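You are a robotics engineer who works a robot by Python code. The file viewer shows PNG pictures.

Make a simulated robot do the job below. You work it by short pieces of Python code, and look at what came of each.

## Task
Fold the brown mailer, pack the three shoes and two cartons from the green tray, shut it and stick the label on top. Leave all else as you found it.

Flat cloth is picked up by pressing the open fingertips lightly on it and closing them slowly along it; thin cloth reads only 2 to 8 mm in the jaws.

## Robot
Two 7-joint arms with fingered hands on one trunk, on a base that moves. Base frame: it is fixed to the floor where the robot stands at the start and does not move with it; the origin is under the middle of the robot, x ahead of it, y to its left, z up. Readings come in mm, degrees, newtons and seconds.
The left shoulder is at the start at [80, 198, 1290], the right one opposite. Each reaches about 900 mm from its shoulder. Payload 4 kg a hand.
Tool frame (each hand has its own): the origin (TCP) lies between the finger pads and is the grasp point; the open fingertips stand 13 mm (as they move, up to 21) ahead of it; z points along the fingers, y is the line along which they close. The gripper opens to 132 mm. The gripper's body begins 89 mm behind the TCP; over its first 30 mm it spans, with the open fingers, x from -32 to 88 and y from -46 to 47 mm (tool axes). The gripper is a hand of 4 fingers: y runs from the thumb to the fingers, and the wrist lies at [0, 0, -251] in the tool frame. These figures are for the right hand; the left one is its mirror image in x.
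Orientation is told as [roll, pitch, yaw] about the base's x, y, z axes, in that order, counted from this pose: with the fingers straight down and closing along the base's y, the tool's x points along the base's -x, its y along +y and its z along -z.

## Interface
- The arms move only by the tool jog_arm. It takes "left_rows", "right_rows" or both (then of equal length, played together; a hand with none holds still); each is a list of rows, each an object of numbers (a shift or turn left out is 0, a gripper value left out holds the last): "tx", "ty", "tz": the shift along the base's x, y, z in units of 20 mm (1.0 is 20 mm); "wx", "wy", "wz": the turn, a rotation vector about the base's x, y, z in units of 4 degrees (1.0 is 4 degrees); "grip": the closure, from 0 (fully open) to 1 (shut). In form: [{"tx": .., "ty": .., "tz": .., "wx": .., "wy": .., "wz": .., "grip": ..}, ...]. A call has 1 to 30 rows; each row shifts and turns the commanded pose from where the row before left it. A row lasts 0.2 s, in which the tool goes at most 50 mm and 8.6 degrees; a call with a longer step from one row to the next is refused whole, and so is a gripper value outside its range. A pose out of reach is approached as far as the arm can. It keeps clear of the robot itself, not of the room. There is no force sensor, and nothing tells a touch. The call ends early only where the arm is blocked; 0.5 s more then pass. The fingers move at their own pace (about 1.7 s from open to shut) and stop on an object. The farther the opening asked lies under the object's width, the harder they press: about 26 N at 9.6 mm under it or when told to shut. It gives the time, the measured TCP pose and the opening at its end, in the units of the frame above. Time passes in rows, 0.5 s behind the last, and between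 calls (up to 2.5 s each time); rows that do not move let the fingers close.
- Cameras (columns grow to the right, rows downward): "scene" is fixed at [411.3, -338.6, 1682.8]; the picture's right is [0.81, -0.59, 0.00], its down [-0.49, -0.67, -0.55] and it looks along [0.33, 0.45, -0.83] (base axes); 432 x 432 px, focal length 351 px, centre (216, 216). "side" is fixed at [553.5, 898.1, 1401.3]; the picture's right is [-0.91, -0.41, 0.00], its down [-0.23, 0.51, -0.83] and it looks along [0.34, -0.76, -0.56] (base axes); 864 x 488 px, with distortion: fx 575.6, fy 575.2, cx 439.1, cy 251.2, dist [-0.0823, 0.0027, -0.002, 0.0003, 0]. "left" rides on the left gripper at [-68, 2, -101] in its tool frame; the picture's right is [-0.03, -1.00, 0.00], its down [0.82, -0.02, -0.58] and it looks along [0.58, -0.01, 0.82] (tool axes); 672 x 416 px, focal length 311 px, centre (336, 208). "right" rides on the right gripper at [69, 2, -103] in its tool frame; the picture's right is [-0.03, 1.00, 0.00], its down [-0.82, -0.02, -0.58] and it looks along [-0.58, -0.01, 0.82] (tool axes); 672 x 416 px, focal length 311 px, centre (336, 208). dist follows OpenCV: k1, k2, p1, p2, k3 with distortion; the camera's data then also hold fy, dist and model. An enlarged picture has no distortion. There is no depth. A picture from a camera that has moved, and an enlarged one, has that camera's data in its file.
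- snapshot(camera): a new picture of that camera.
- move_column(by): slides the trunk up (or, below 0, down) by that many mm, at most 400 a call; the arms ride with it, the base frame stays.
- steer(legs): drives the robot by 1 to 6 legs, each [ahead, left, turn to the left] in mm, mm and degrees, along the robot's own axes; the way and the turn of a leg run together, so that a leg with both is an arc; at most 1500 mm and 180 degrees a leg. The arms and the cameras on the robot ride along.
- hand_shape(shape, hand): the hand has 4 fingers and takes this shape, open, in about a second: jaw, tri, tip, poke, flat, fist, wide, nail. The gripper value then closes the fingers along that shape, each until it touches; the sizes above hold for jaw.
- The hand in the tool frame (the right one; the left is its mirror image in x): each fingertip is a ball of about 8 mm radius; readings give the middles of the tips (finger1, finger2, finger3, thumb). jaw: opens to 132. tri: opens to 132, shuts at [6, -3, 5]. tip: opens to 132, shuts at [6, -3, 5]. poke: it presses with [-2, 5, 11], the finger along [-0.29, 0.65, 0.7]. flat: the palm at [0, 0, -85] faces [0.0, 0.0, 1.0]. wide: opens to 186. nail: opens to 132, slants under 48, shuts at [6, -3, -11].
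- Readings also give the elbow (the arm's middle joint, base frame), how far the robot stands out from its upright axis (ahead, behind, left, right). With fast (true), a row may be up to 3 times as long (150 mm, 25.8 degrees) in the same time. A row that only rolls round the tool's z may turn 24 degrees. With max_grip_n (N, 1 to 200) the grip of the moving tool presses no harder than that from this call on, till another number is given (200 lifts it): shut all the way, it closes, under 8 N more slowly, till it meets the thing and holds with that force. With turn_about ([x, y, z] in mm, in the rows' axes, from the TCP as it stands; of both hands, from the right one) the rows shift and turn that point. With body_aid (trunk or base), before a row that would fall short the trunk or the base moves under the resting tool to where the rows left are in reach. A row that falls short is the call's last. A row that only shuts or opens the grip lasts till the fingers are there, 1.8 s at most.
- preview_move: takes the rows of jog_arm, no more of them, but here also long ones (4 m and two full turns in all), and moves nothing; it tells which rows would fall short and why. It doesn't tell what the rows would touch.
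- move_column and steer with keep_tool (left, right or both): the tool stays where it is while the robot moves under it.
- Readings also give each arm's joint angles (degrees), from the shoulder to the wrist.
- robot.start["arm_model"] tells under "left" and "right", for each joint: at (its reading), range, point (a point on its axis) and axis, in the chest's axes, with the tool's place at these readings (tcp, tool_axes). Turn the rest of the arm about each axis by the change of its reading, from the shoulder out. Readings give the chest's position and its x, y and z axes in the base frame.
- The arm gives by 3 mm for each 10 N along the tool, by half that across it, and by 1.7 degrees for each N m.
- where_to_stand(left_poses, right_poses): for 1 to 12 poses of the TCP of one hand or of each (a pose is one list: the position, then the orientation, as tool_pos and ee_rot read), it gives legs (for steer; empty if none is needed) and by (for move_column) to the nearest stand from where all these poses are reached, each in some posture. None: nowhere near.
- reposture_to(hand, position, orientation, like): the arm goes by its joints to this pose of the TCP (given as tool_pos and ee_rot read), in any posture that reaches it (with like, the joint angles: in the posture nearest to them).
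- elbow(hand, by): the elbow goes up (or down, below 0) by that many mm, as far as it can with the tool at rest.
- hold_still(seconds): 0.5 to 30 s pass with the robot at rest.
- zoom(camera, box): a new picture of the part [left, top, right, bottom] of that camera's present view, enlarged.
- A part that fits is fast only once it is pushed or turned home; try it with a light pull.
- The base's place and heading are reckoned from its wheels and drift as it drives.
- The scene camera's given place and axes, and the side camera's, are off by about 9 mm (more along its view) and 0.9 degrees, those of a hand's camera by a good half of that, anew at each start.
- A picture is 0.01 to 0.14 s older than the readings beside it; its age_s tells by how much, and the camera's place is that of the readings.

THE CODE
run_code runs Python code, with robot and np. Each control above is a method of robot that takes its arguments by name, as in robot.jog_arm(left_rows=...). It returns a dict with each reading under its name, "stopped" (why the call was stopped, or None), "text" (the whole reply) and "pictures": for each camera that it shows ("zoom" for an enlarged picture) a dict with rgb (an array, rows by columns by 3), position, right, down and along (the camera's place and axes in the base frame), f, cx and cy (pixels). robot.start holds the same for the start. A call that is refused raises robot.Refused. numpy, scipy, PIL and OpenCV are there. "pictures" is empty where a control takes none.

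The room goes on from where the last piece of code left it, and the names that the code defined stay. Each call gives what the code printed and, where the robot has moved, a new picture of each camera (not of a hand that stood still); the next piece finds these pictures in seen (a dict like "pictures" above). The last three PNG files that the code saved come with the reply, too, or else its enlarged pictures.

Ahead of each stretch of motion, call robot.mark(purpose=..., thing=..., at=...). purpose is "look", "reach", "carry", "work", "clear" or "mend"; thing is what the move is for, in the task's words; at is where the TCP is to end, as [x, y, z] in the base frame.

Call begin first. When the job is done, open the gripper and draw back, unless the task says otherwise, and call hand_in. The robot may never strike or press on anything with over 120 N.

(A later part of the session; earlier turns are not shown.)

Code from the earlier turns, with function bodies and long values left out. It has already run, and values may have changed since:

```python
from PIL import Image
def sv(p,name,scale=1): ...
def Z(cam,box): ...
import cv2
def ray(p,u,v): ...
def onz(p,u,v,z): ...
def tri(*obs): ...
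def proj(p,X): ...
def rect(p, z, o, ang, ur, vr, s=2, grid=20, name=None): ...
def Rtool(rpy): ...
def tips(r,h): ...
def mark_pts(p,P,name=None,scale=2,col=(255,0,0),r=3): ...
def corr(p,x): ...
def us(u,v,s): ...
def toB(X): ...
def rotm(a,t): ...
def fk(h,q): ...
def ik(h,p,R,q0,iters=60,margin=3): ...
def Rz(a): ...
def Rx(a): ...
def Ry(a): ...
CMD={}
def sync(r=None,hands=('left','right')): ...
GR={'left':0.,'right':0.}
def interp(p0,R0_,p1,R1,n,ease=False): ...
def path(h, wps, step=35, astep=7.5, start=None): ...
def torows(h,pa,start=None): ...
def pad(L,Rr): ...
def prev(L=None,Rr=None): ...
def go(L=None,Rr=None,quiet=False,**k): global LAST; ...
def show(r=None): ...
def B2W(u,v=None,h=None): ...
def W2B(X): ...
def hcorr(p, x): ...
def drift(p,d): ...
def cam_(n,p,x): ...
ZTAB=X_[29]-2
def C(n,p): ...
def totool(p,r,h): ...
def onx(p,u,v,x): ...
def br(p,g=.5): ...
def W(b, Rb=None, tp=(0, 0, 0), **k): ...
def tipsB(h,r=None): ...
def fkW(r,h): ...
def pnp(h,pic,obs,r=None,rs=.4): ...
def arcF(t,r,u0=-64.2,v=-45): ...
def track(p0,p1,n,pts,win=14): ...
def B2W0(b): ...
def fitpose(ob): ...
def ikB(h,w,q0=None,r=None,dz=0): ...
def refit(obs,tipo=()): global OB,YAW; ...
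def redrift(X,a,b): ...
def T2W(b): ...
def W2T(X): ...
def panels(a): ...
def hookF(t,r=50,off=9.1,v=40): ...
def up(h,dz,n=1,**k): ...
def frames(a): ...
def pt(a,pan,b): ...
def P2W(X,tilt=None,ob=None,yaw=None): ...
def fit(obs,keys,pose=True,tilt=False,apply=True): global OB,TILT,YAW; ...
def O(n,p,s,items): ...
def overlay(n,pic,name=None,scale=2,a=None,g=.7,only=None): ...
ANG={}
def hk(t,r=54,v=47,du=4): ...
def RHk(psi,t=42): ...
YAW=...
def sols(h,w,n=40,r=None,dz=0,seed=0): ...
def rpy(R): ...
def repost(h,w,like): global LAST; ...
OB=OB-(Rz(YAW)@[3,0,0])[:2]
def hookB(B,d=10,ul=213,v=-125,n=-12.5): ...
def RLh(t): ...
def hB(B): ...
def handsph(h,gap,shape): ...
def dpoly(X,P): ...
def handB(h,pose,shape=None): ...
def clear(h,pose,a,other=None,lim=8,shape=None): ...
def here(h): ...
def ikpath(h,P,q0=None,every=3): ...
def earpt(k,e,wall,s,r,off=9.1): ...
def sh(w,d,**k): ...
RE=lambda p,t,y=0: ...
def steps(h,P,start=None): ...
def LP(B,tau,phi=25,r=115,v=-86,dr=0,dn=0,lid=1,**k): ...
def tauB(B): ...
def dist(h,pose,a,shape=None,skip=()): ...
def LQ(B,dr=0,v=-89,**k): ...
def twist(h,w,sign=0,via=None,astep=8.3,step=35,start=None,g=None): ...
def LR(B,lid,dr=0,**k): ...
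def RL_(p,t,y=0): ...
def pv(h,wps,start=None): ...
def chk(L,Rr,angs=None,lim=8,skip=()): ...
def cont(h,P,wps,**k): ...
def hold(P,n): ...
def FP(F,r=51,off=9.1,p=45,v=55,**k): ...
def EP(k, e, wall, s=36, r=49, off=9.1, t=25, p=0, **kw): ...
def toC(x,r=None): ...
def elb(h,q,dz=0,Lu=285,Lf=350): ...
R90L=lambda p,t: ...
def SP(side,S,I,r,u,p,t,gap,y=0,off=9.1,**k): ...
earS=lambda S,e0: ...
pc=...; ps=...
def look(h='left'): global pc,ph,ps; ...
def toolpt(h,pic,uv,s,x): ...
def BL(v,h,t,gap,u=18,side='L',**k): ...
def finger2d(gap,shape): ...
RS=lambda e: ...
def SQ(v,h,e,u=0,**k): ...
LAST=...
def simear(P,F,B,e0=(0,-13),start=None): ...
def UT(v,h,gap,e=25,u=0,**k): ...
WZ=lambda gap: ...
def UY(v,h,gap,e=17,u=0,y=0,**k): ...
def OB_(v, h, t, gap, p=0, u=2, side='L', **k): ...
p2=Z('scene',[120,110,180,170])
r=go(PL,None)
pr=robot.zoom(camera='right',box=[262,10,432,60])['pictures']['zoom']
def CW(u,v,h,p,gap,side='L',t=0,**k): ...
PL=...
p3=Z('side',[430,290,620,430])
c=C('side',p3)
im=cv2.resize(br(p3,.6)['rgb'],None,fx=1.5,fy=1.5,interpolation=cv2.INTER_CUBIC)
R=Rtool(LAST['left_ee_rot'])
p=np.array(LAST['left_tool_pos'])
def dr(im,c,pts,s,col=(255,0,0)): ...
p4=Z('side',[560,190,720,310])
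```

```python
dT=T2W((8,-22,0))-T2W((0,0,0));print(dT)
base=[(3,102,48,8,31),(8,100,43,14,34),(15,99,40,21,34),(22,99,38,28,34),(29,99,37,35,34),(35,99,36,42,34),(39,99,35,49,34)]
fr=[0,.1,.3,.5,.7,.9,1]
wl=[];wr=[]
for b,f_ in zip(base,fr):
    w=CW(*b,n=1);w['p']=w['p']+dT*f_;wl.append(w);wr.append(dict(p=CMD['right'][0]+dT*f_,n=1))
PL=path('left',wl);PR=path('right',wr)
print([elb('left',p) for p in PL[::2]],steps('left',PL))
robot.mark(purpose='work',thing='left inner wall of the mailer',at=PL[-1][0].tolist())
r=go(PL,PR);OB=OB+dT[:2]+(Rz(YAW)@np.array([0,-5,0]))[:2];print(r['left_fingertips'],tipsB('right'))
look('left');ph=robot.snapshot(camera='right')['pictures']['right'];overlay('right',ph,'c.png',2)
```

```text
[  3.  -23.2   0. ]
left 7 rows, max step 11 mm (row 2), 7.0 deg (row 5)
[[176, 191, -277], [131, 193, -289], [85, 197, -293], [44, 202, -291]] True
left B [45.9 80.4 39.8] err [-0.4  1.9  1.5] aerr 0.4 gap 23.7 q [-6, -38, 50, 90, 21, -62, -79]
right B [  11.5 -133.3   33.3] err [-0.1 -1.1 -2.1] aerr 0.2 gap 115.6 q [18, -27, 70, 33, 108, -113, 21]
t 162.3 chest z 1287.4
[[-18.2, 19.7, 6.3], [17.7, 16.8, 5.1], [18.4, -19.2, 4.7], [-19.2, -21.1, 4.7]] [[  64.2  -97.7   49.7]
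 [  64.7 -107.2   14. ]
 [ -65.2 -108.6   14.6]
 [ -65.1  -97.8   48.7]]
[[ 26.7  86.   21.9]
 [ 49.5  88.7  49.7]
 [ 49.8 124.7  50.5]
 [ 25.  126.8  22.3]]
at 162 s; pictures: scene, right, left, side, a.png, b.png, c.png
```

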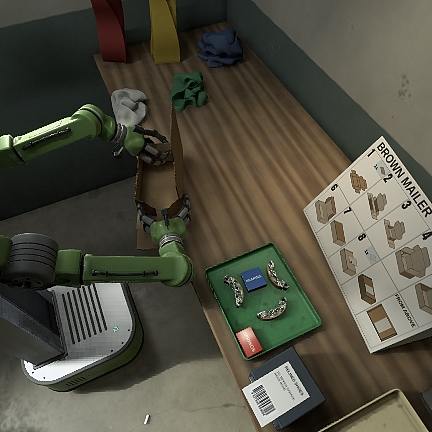

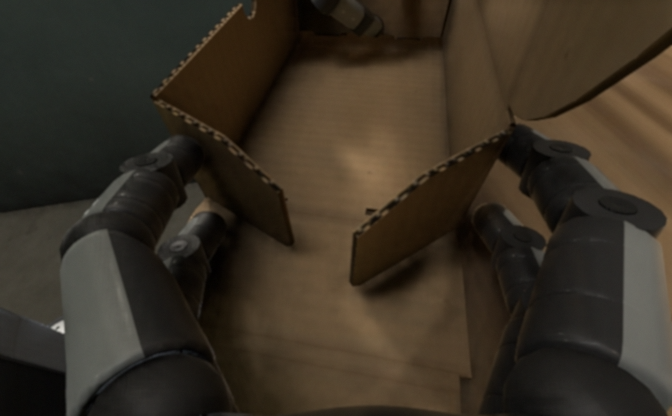

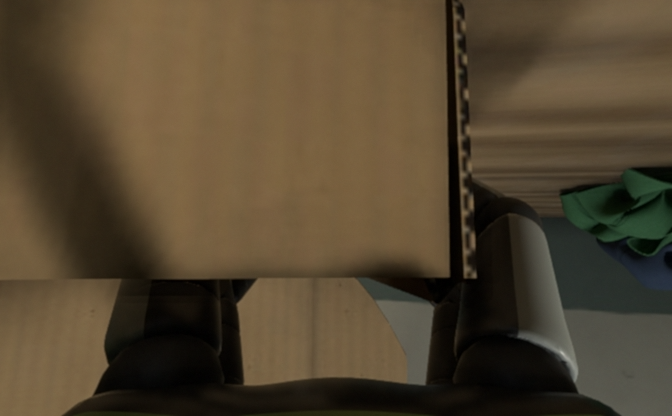

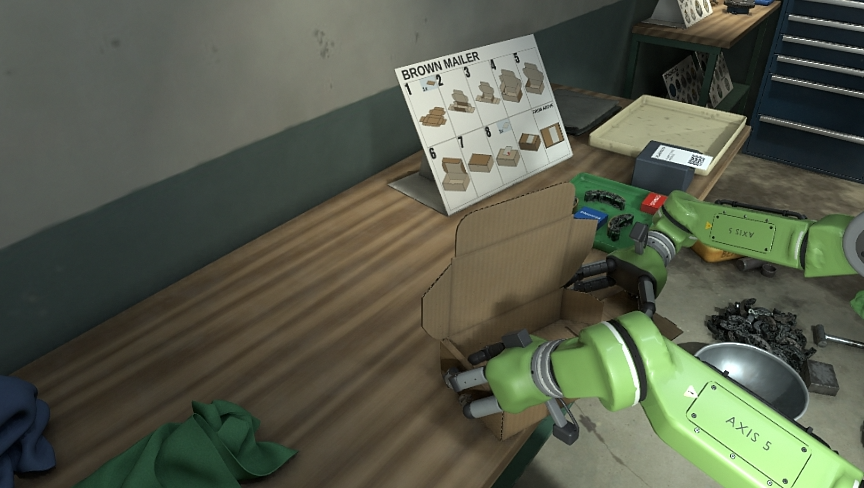

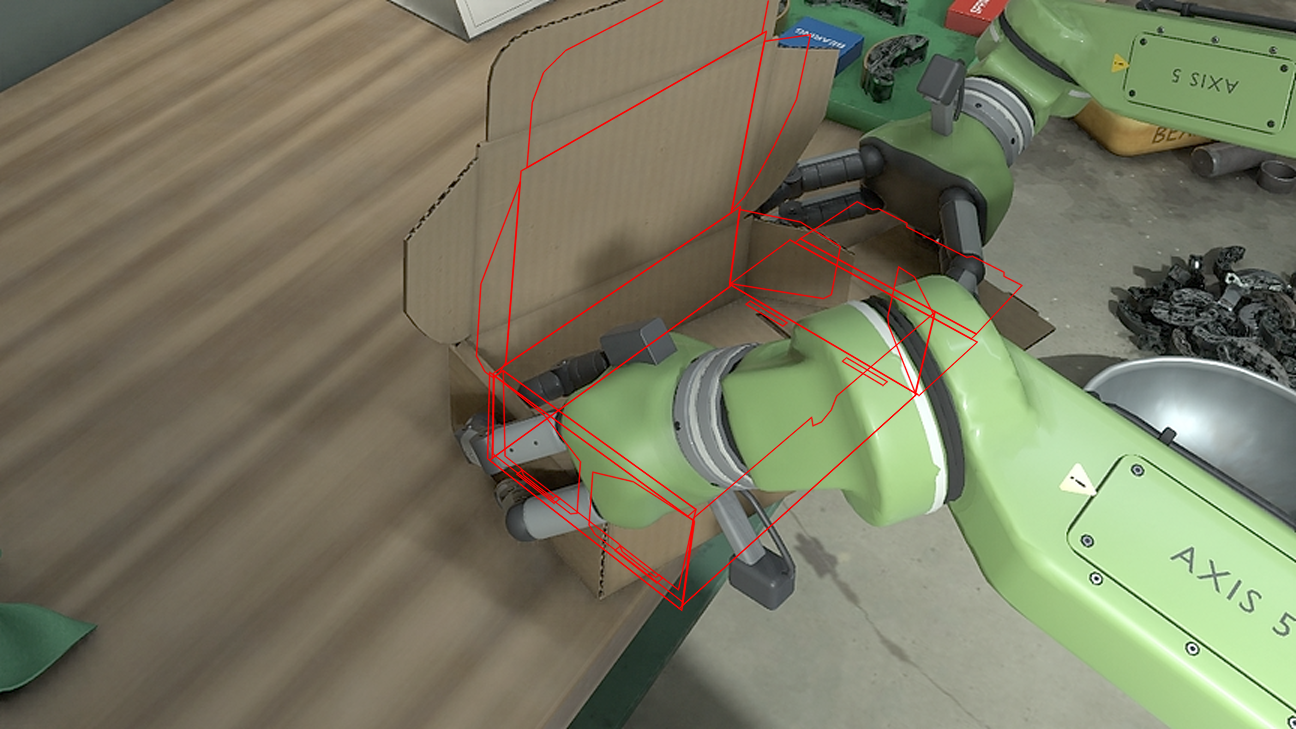

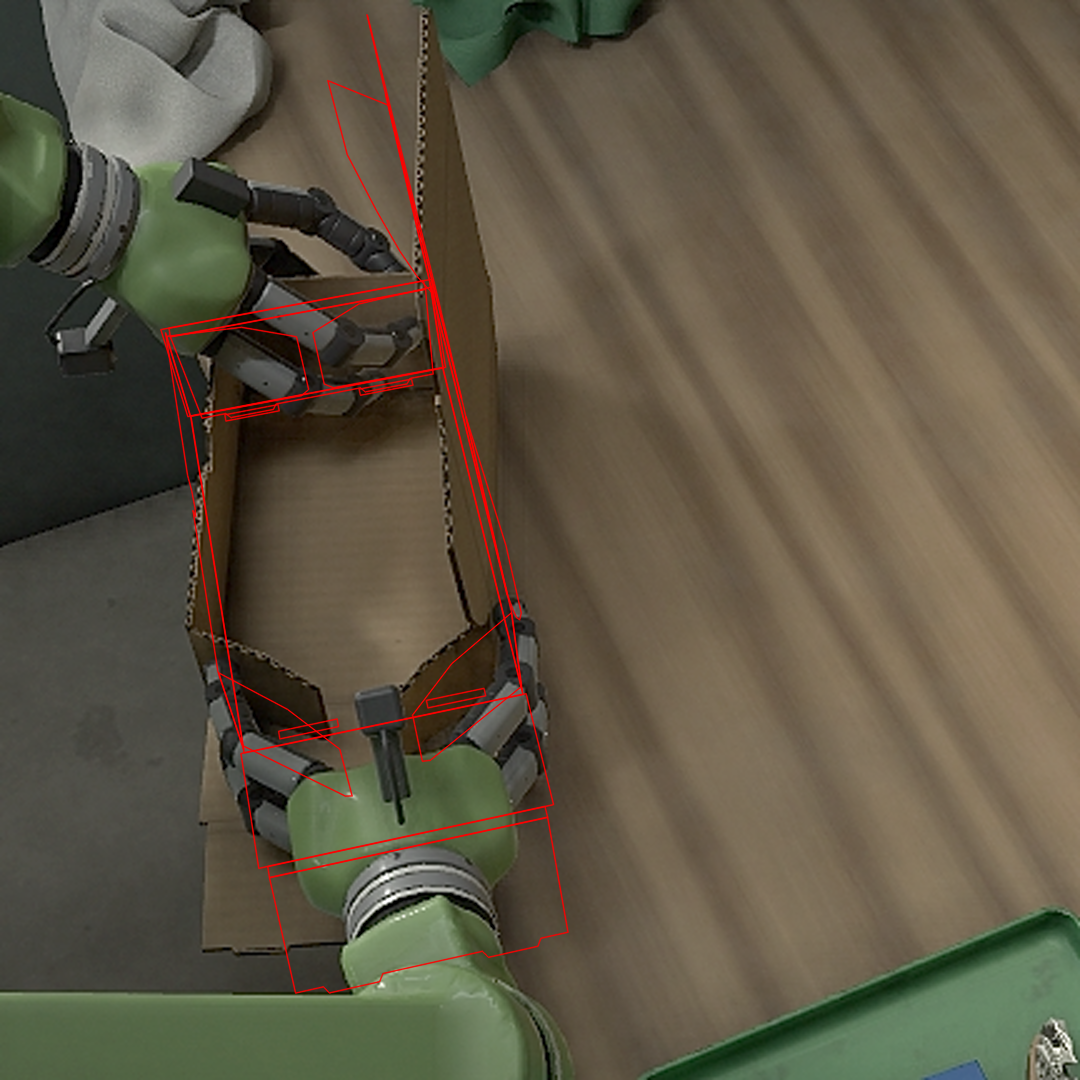

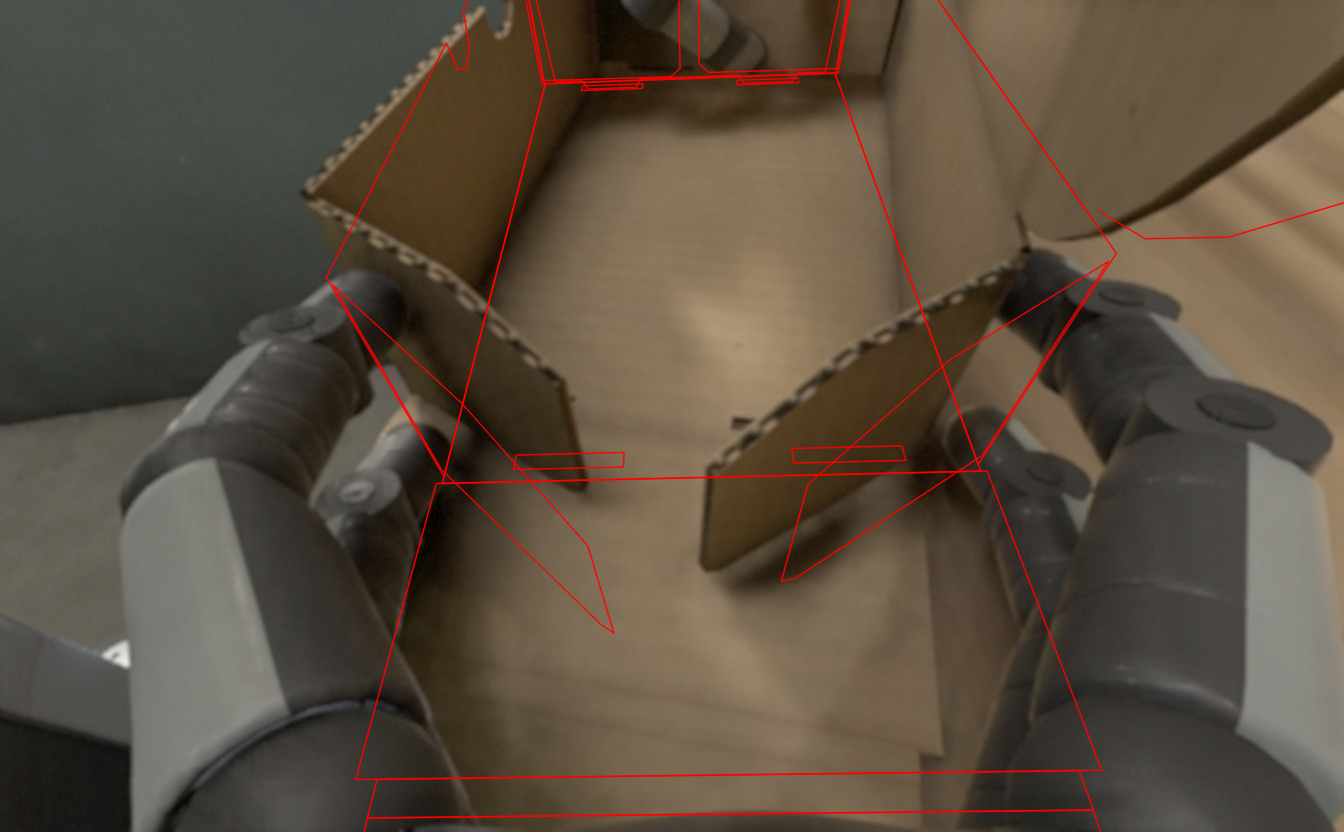

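```python
YAW-=11
obs=O('scene',pc,2.5,[('F',(-129,-105),(190,628)),('SR',(-67.5,-171),(201,823)),('IR',(-60.2,-237.7),(203,948)),('eFR',(-110.8,-166.3),(321,690)),('eBR',(110.8,-166.3),(402,688))])
obs+=O('side',ps,1.5,[('SL',(-67.5,107),(600,598)),('SL',(67.5,171),(449,346)),('B',(129,-105),(745,217)),('lid',(257.5,96),(480,147)),('dL',(231.7,150.2),(404,241)),('IR',(-60.2,-237.7),(1053,328)),('dR',(231.7,-150.2),(838,50))])
obs+=O('right',ph,2,[('base',(21.2,-101.2),(733,422)),('F',(-129,-105),(306,190)),('B',(129,-105),(1027,250)),('eFR',(-110.8,-166.3),(560,380)),('eBR',(110.8,-166.3),(709,470)),('eFR',(-70,-165),(583,487)),('eBR',(71,-165),(705,568)),('SR',(67.5,-171),(942,755))])
ANG['IL']=165
fit(obs,['F','B','SL','eFR','eBR','lid','dL','dR'])
pl=robot.snapshot(camera='left')['pictures']['left']
overlay('side',ps,'a.png',1.5);overlay('scene',pc,'b.png',2.5);overlay('right',ph,'c.png',2)
print(tipsB('left'),tipsB('right'))
R=Rtool(LAST['left_ee_rot']);p=np.array(LAST['left_tool_pos'])
print([W2B(p+R@np.array(x)).round(1) for x in[(-32,0,-89),(-24,0,-92),(-25,0,-118),(-65,0,-118)]])
```

```text
T [41.1 26.3] yaw-T -21.5 tilt [-0.  0. -0.] {'F': 89.7, 'B': 88.7, 'SL': 86.3, 'eFR': 64.2, 'eBR': 48.3, 'lid': 3.9, 'dL': 16.4, 'dR': -3.0}
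res [ 2.3  1.4  1.9  3.7 14.8  1.3  0.   6.1  0.7  0.5  4.5  0.   2.5  3.1  1.3  0.9  2.2  2.   2.7  2. ]
[[  3.8  75.   21.9]
 [ 25.6  82.2  49.7]
 [ 18.9 117.6  50.5]
 [ -5.9 114.7  22.3]] [[  76.2  -97.9   49.7]
 [  78.6 -107.1   14. ]
 [ -48.6 -133.6   14.6]
 [ -50.6 -123.    48.7]]
[array([-79.2,  78.8,  74.5]), array([-76.2,  79.4,  82.5]), array([-96. ,  75.5,  98.9]), array([-121.9,   70.5,   68.8])]
at 162 s; pictures: a.png, b.png, c.png
```

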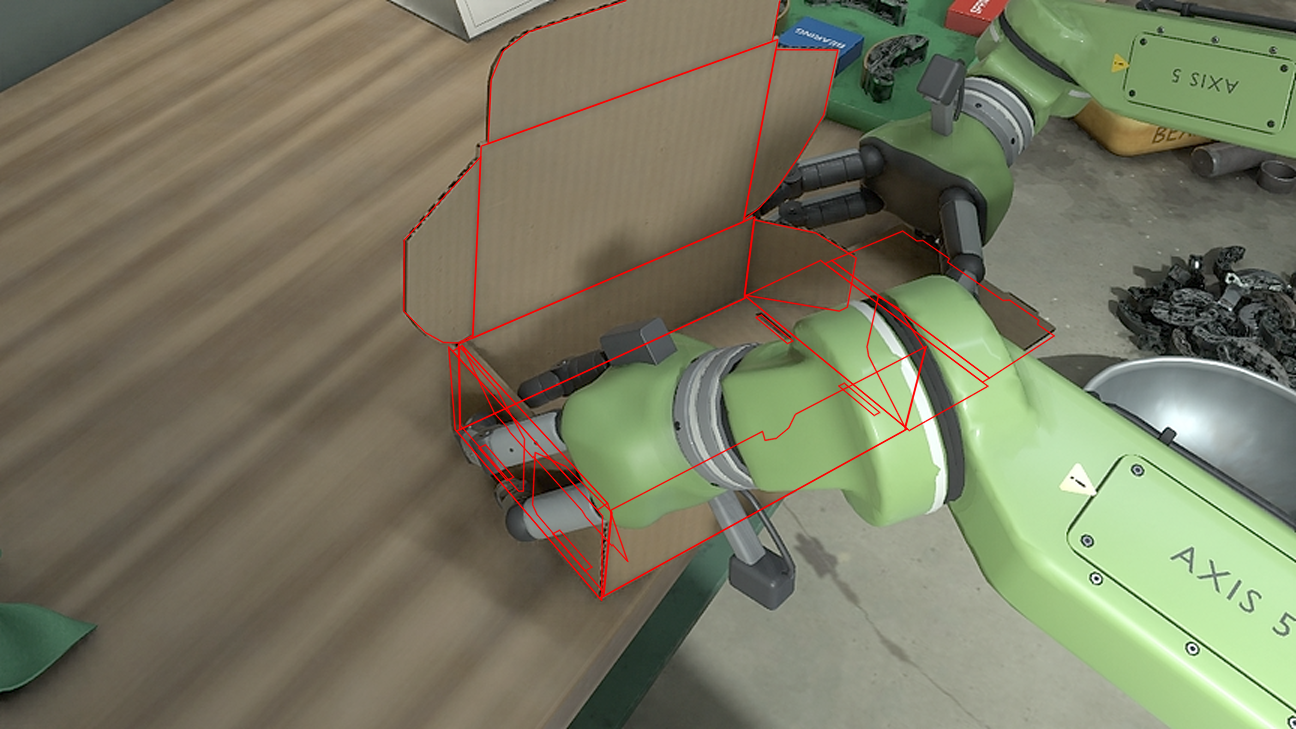

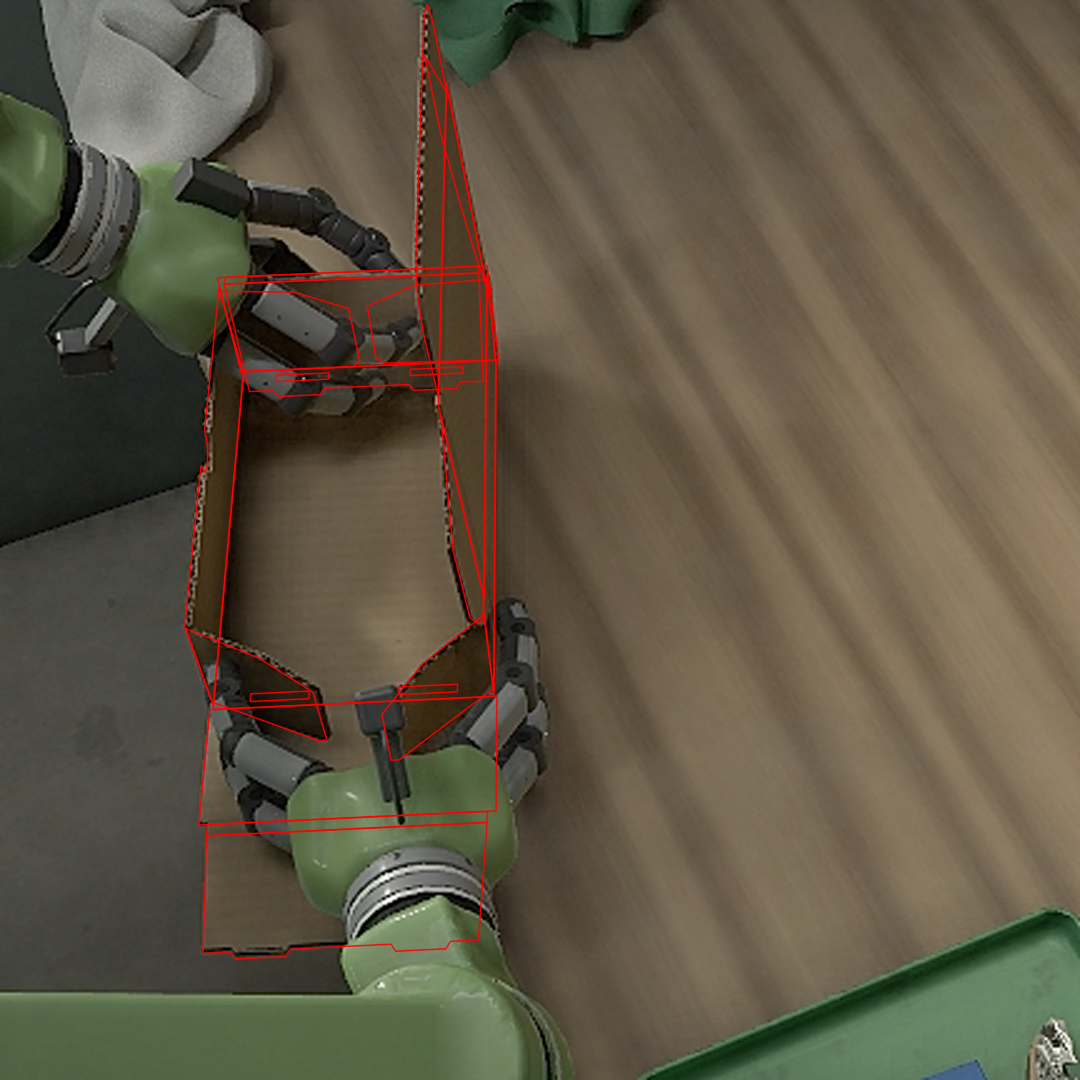

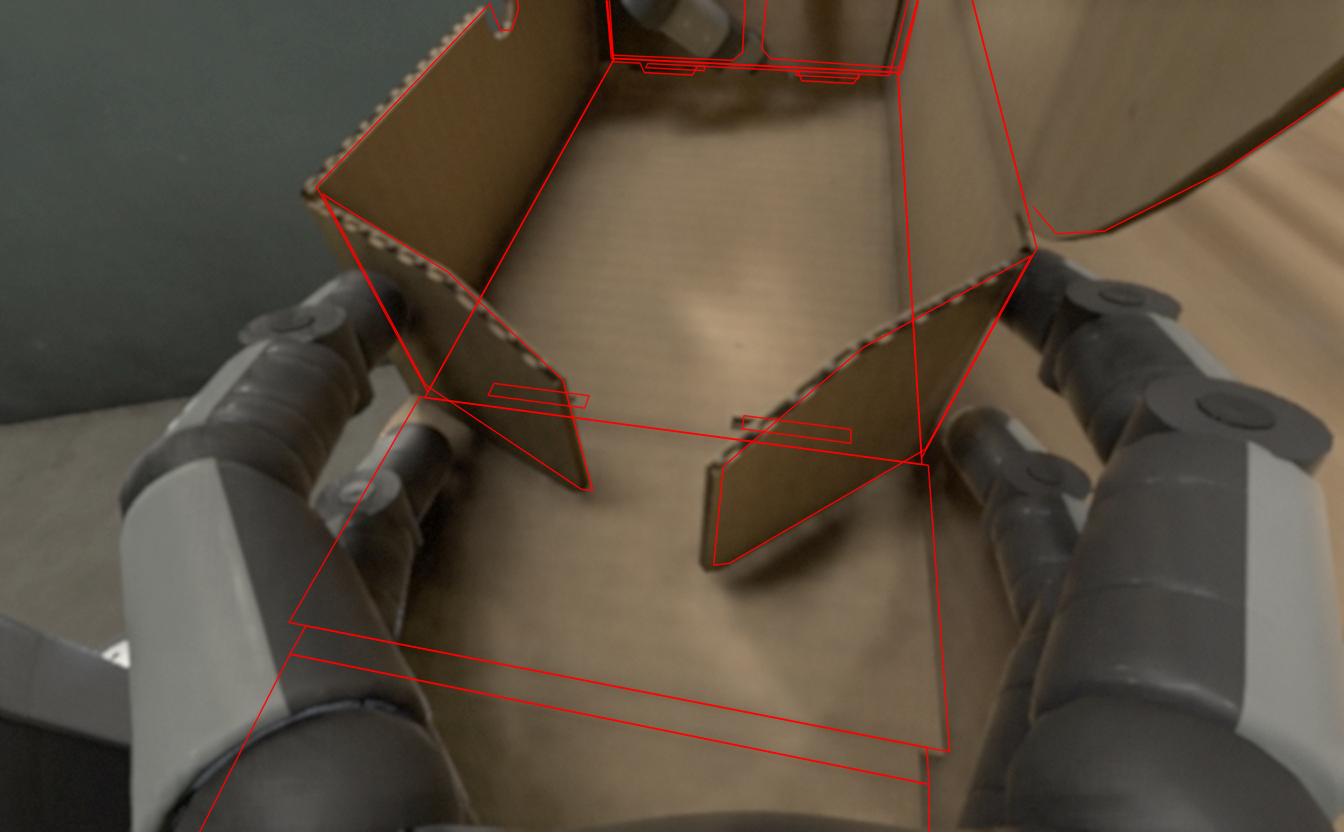

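```python
print(W2B(CMD['right'][0]+CMD['right'][1]@np.array([18,0,5])))
PR=path('right',[UY(-120,51,146,17.5,11,11,n=1),UY(-120,51,166,17,6,8,n=1),UY(-108,51,170,17,1,4,n=1),UY(-95,51,168,17,0,1,n=1),UY(-85,51,162,17,0,0,n=1)])
steps('right',PR);chk(None,PR,angs=[dict(eFR=50)],lim=3)
robot.mark(purpose='mend',thing='front and back walls of the mailer',at=PR[-1][0].tolist())
r=go(None,PR);print(r['right_fingertips'],tipsB('left'));ANG['eFR']=48
look('right')
```

```text
[  12.4 -109.6   51. ]
right 5 rows, max step 14 mm (row 2), 4.0 deg (row 2)
left B [ 7.8 97.8 40.7] err [1.3 3.2 2.4] aerr 1.3 gap 25.1 q [-6, -38, 50, 90, 23, -63, -81]
right B [ -1.5 -89.7  30.9] err [-2.7 -1.2 -2. ] aerr 1.1 gap 162.0 q [13, -40, 72, 44, 103, -93, 16]
t 163.8 chest z 1287.4
[[18.4, 88.0, -2.9], [-18.1, 87.9, -4.2], [-18.3, -88.6, -3.1], [17.8, -95.4, -8.6]] [[  3.4  76.7  23.2]
 [ 26.6  82.3  50.3]
 [ 19.8 120.1  50.6]
 [ -4.  120.   22.9]]
[[ 86.4 -85.5  49.4]
 [ 86.5 -97.2  14.8]
 [-90.  -99.6  14.1]
 [-96.9 -94.7  50.3]]
at 164 s; pictures: scene, right, side, a.png, b.png, c.png
```

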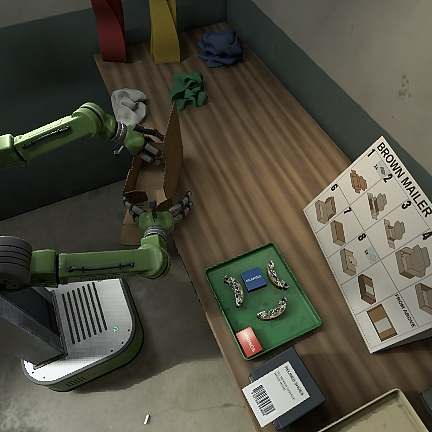

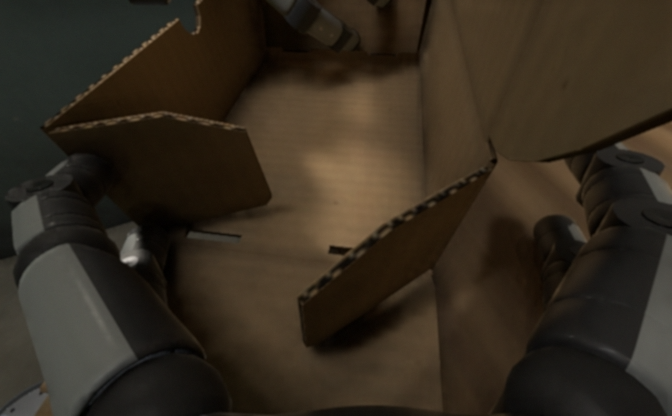

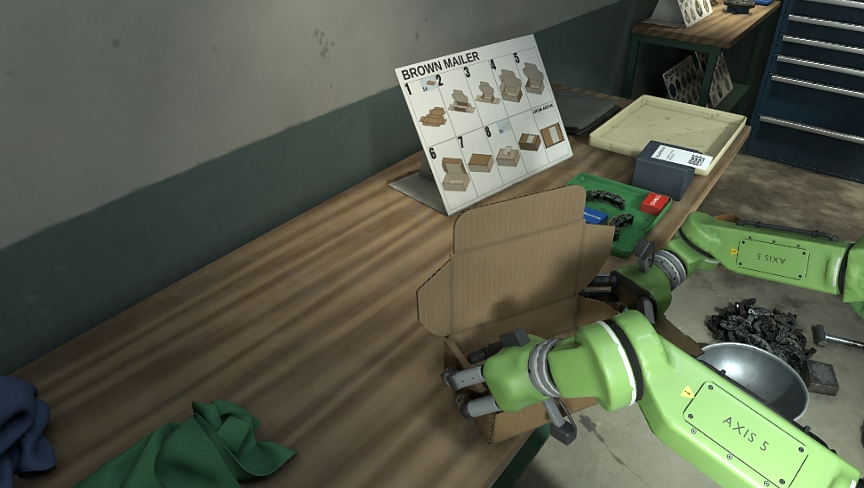

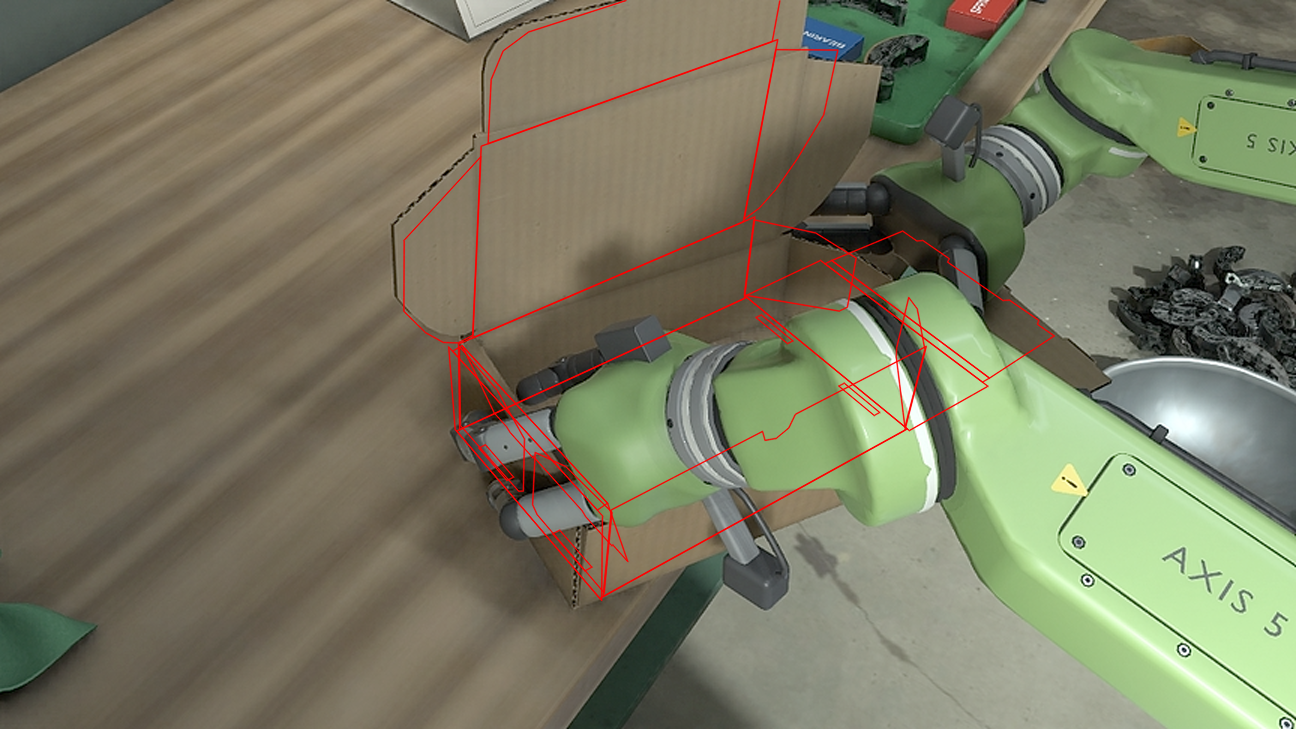

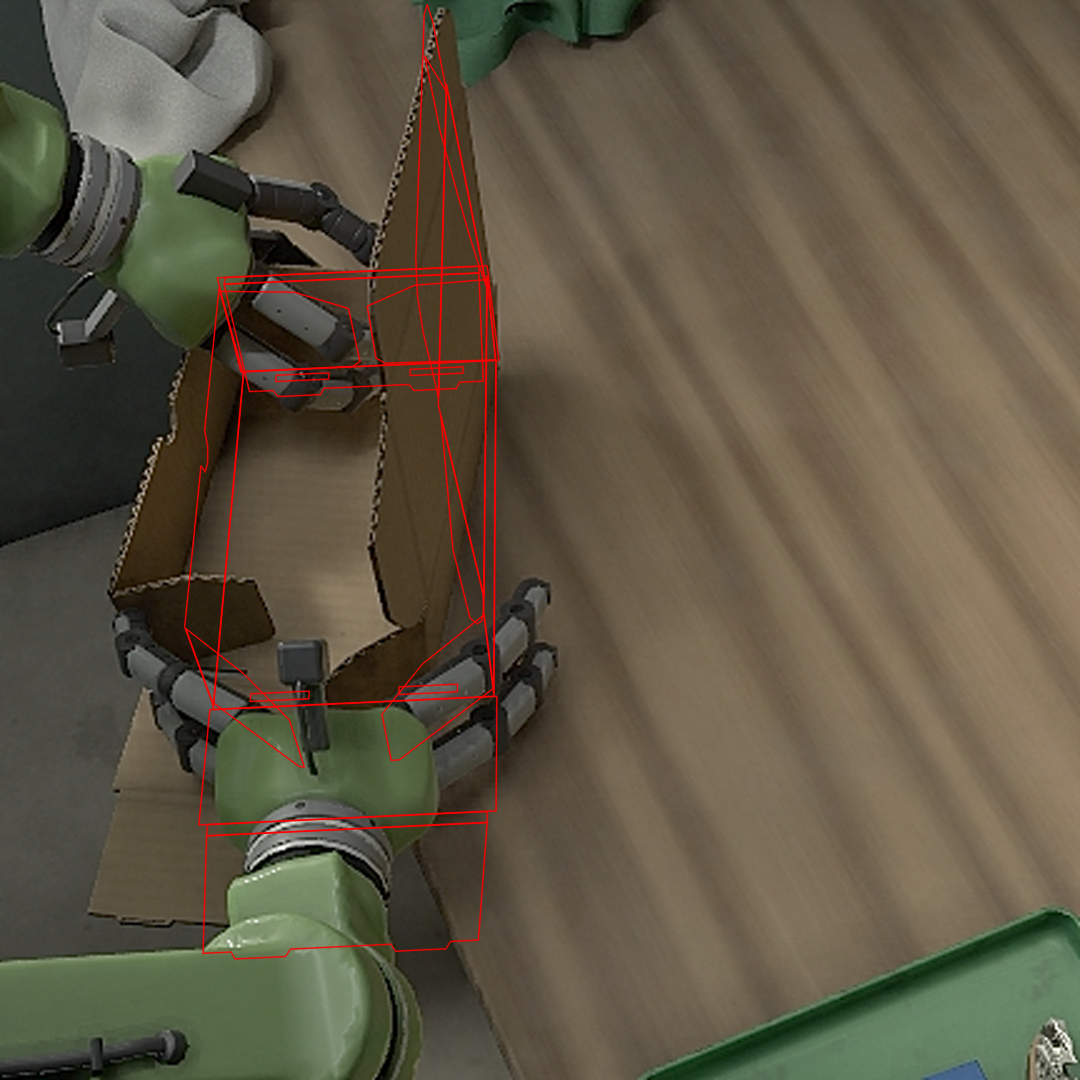

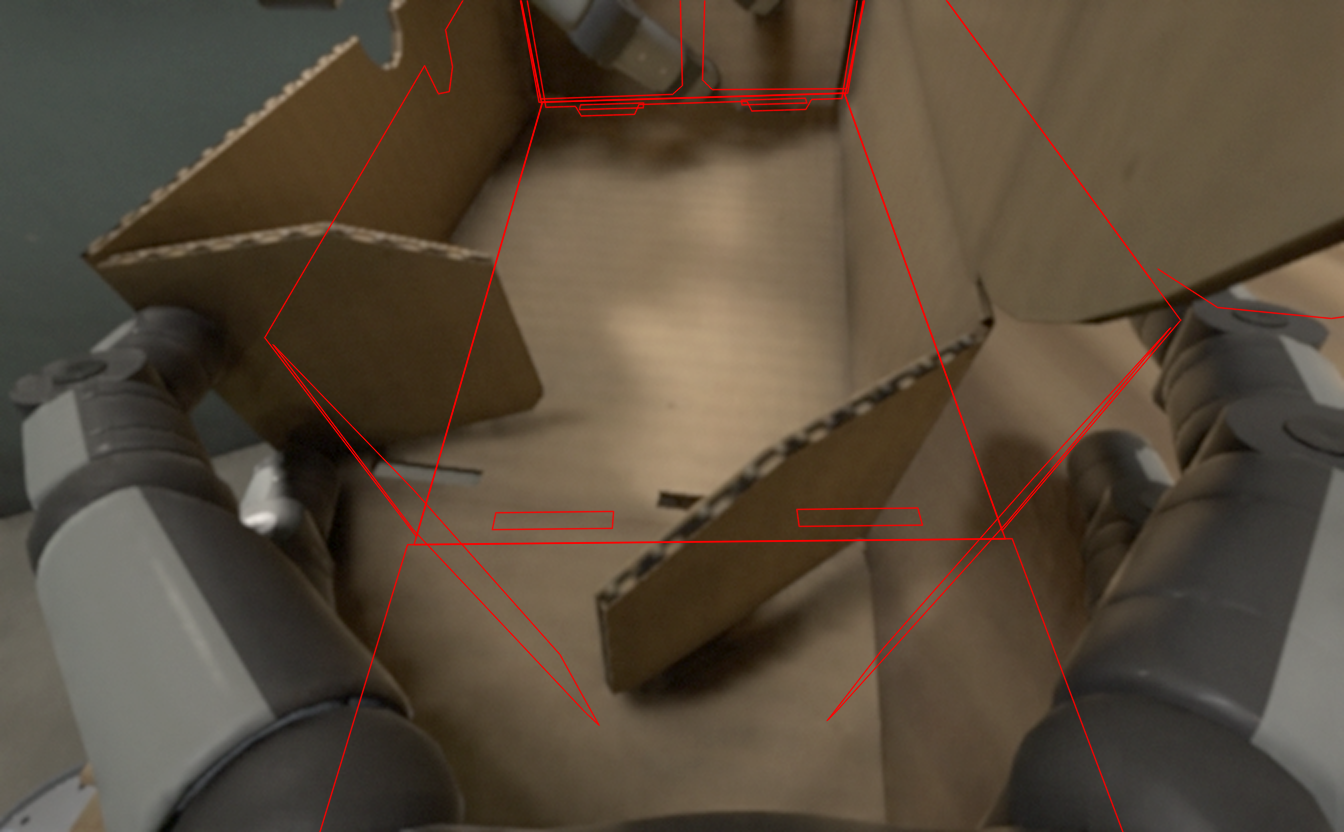

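```python
YAW-=9
obs=O('scene',pc,2.5,[('F',(-129,-105),(113,594)),('SR',(-67.5,-171),(114,790)),('IR',(-60.2,-237.7),(90,912)),('eFR',(-110.8,-166.3),(255,581)),('B',(129,-105),(424,624))])
obs+=O('side',ps,1.5,[('SL',(-67.5,107),(574,606)),('B',(129,-105),(790,234)),('lid',(257.5,96),(476,135)),('dL',(231.7,150.2),(393,225)),('IR',(-60.2,-237.7),(1110,381)),('dR',(231.7,-150.2),(881,67)),('SL',(-67.5,171),(579,528))])
obs+=O('right',ph,2,[('base',(21.2,-101.2),(660,498)),('base',(-21.2,-101.2),(481,477)),('F',(-129,-105),(85,256)),('B',(129,-105),(991,320)),('eFR',(-110.8,-166.3),(492,263)),('eBR',(110.8,-166.3),(601,598)),('eFR',(-70,-165),(540,400)),('eBR',(71,-165),(614,690))])
ANG['eFR']=100
fit(obs,['F','B','SL','eFR','eBR','lid','dL','dR','SR'])
overlay('side',ps,'a.png',1.5);overlay('scene',pc,'b.png',2.5);overlay('right',ph,'c.png',2)
print(tipsB('left'),tipsB('right'))
def swing(h,P,ang,n,start=None,g=None):
    p,R=start or CMD[h];g=GR[h] if g is None else g
    return [(P+Rz(ang*s)@(p-P),Rz(ang*s)@R,g) for s in np.linspace(0,1,n+1)[1:]]
```

```text
T [28.5 38.2] yaw-T -29.8 tilt [-0.  0.  0.] {'F': 84.3, 'B': 84.1, 'SL': 87.5, 'eFR': 111.9, 'eBR': 48.8, 'lid': 5.4, 'dL': 17.0, 'dR': -1.9, 'SR': 5.1}
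res [3.1 1.5 1.4 2.1 1.8 4.1 3.2 1.9 2.3 1.7 2.9 0.8 0.9 2.4 4.6 2.9 0.5 1.7 1.7 2.7]
[[  9.1  72.3  23.2]
 [ 31.3  81.1  50.3]
 [ 19.  117.5  50.6]
 [ -4.5 114.   22.9]] [[ 114.6  -76.3   49.4]
 [ 116.4  -87.9   14.8]
 [ -57.9 -115.7   14.1]
 [ -65.4 -111.8   50.3]]
at 164 s; pictures: a.png, b.png, c.png
```

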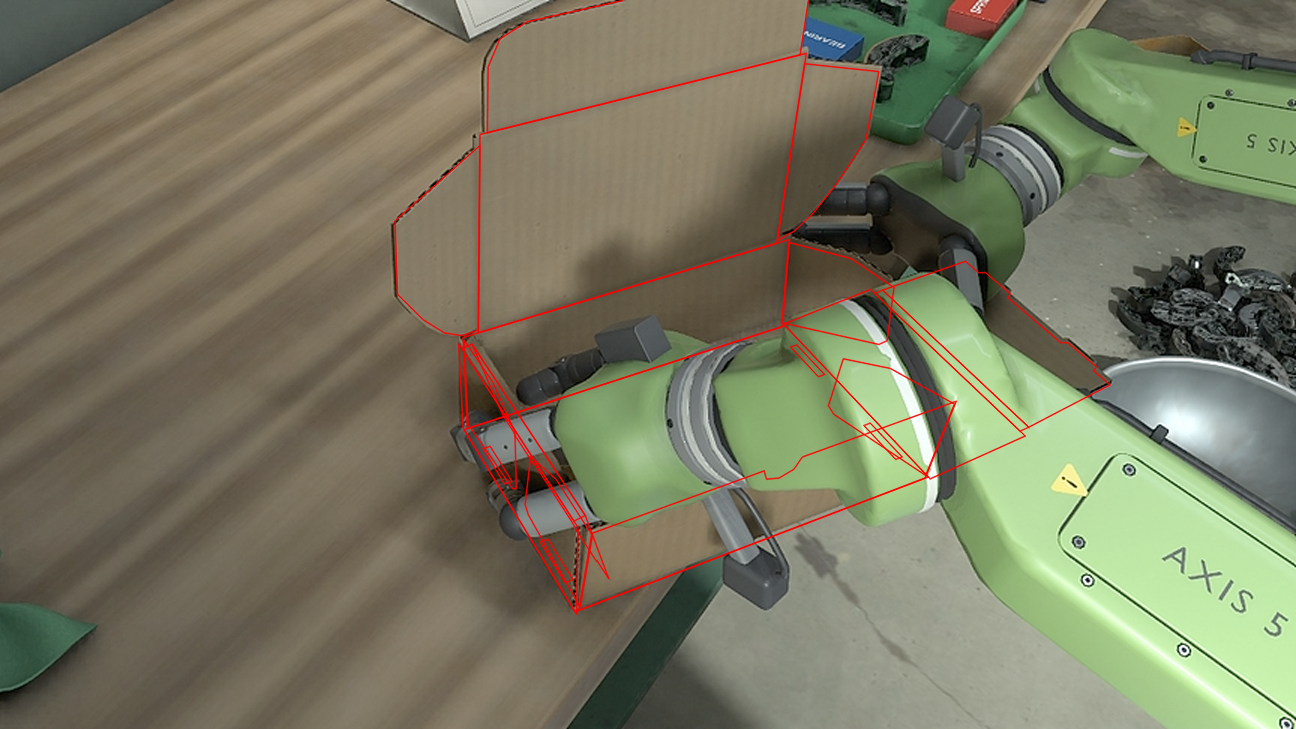

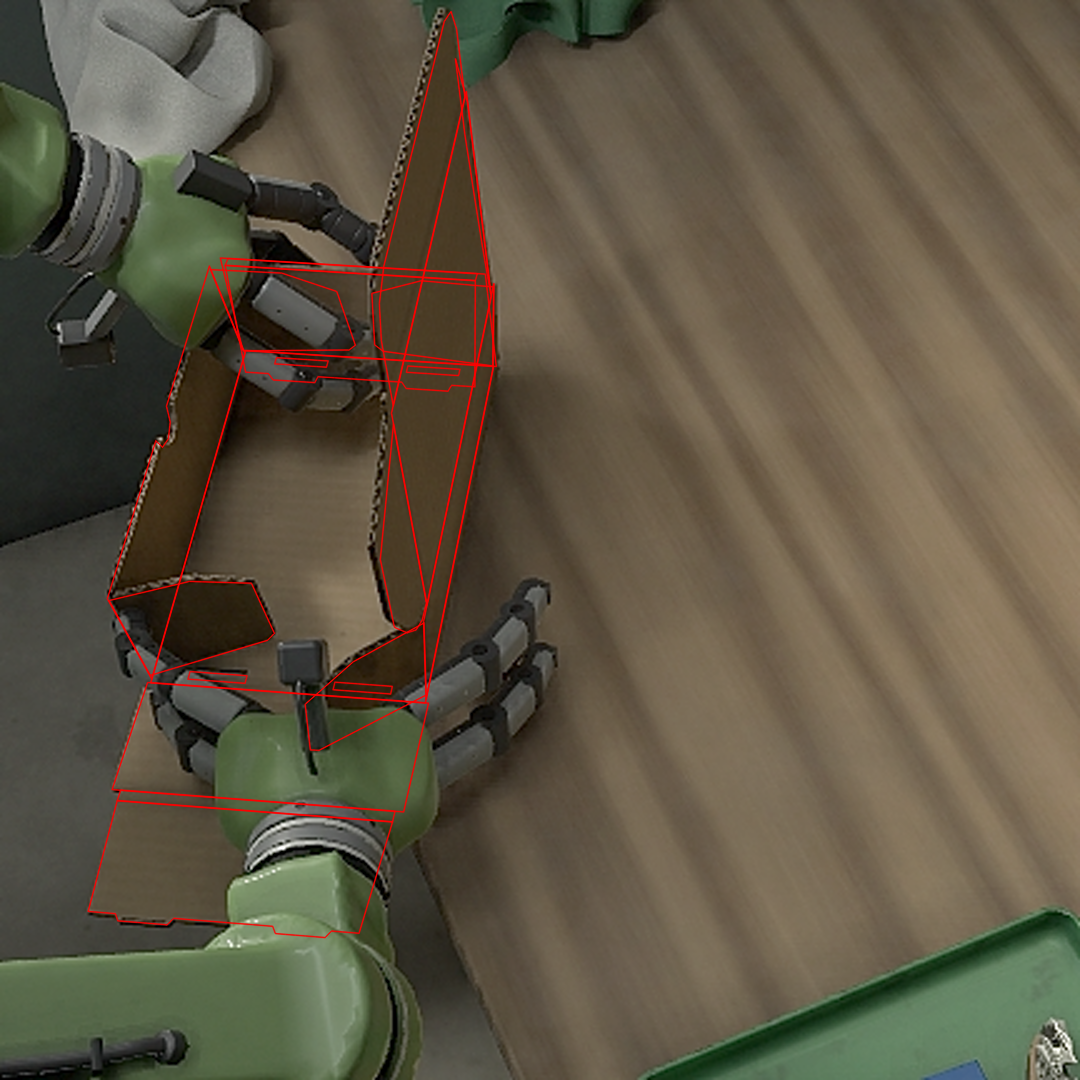

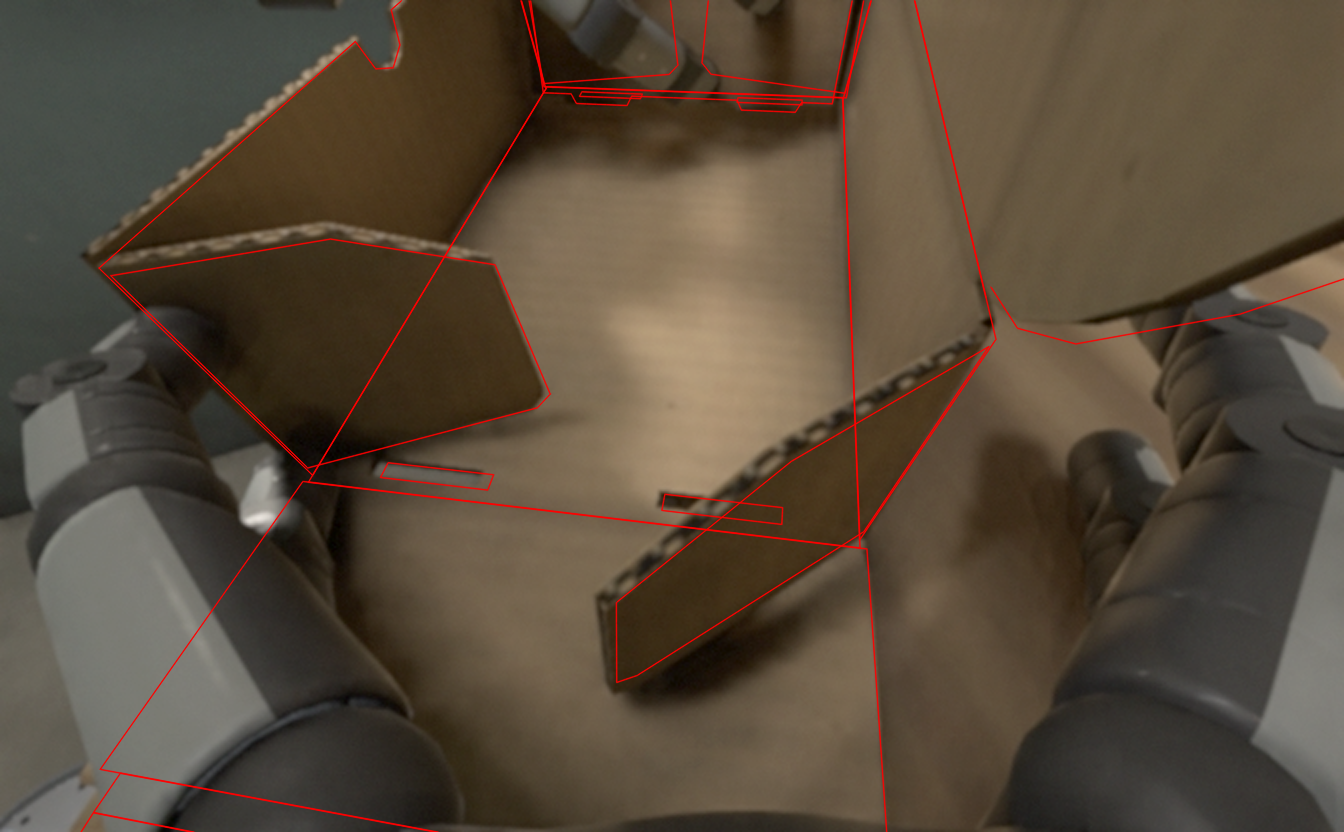

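```python
Pv=B2W((0,105,0));PR=swing('right',Pv,14,6)
for i in range(6): PR[i]=(PR[i][0]+Rz(YAW+14*(i+1)/6)@np.array([0,-1.0*(i+1),0]),PR[i][1],PR[i][2])
for k in (10,22,34): PR.append((PR[5][0]+Rz(YAW+14)@np.array([-.15*k,-k,0]),PR[5][1],PR[5][2]))
print(steps('right',PR),[elb('right',p) for p in PR[::4]])
robot.mark(purpose='mend',thing='mailer',at=PR[-1][0].tolist())
r=go(None,PR)
OB=(Pv+Rz(14)@(np.r_[OB,ZTAB]-Pv))[:2]+(Rz(YAW+14)@np.array([0,-6,0]))[:2];YAW+=14;ANG.update(eFR=60,SR=1)
print(r['right_fingertips'],tipsB('left'));look('right')
```

```text
right 9 rows, max step 12 mm (row 7), 2.3 deg (row 2)
True [[92, -201, -293], [164, -218, -280], [176, -230, -275]]
left B [ 9.3 92.4 39.7] err [-0.5  3.   1.4] aerr 0.3 gap 25.2 q [-6, -38, 50, 90, 21, -62, -79]
right B [  79.5 -120.2   29.7] err [-2.6 -1.3 -3.2] aerr 0.4 gap 155.8 q [19, -14, 63, 26, 110, -117, 21]
t 166.3 chest z 1287.4
[[17.6, 87.1, -3.1], [-17.1, 86.7, -2.9], [-18.2, -87.6, -3.1], [18.2, -88.4, -4.0]] [[  0.5  74.9  21.8]
 [ 23.4  79.6  49.3]
 [ 19.4 119.1  49.6]
 [ -3.7 117.1  21.7]]
[[ 108.6 -112.3   47.1]
 [ 109.5 -122.4   13.9]
 [ -63.  -147.3   13.5]
 [ -65.1 -137.6   48.6]]
at 166 s; pictures: scene, right, side, a.png, b.png, c.png
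```

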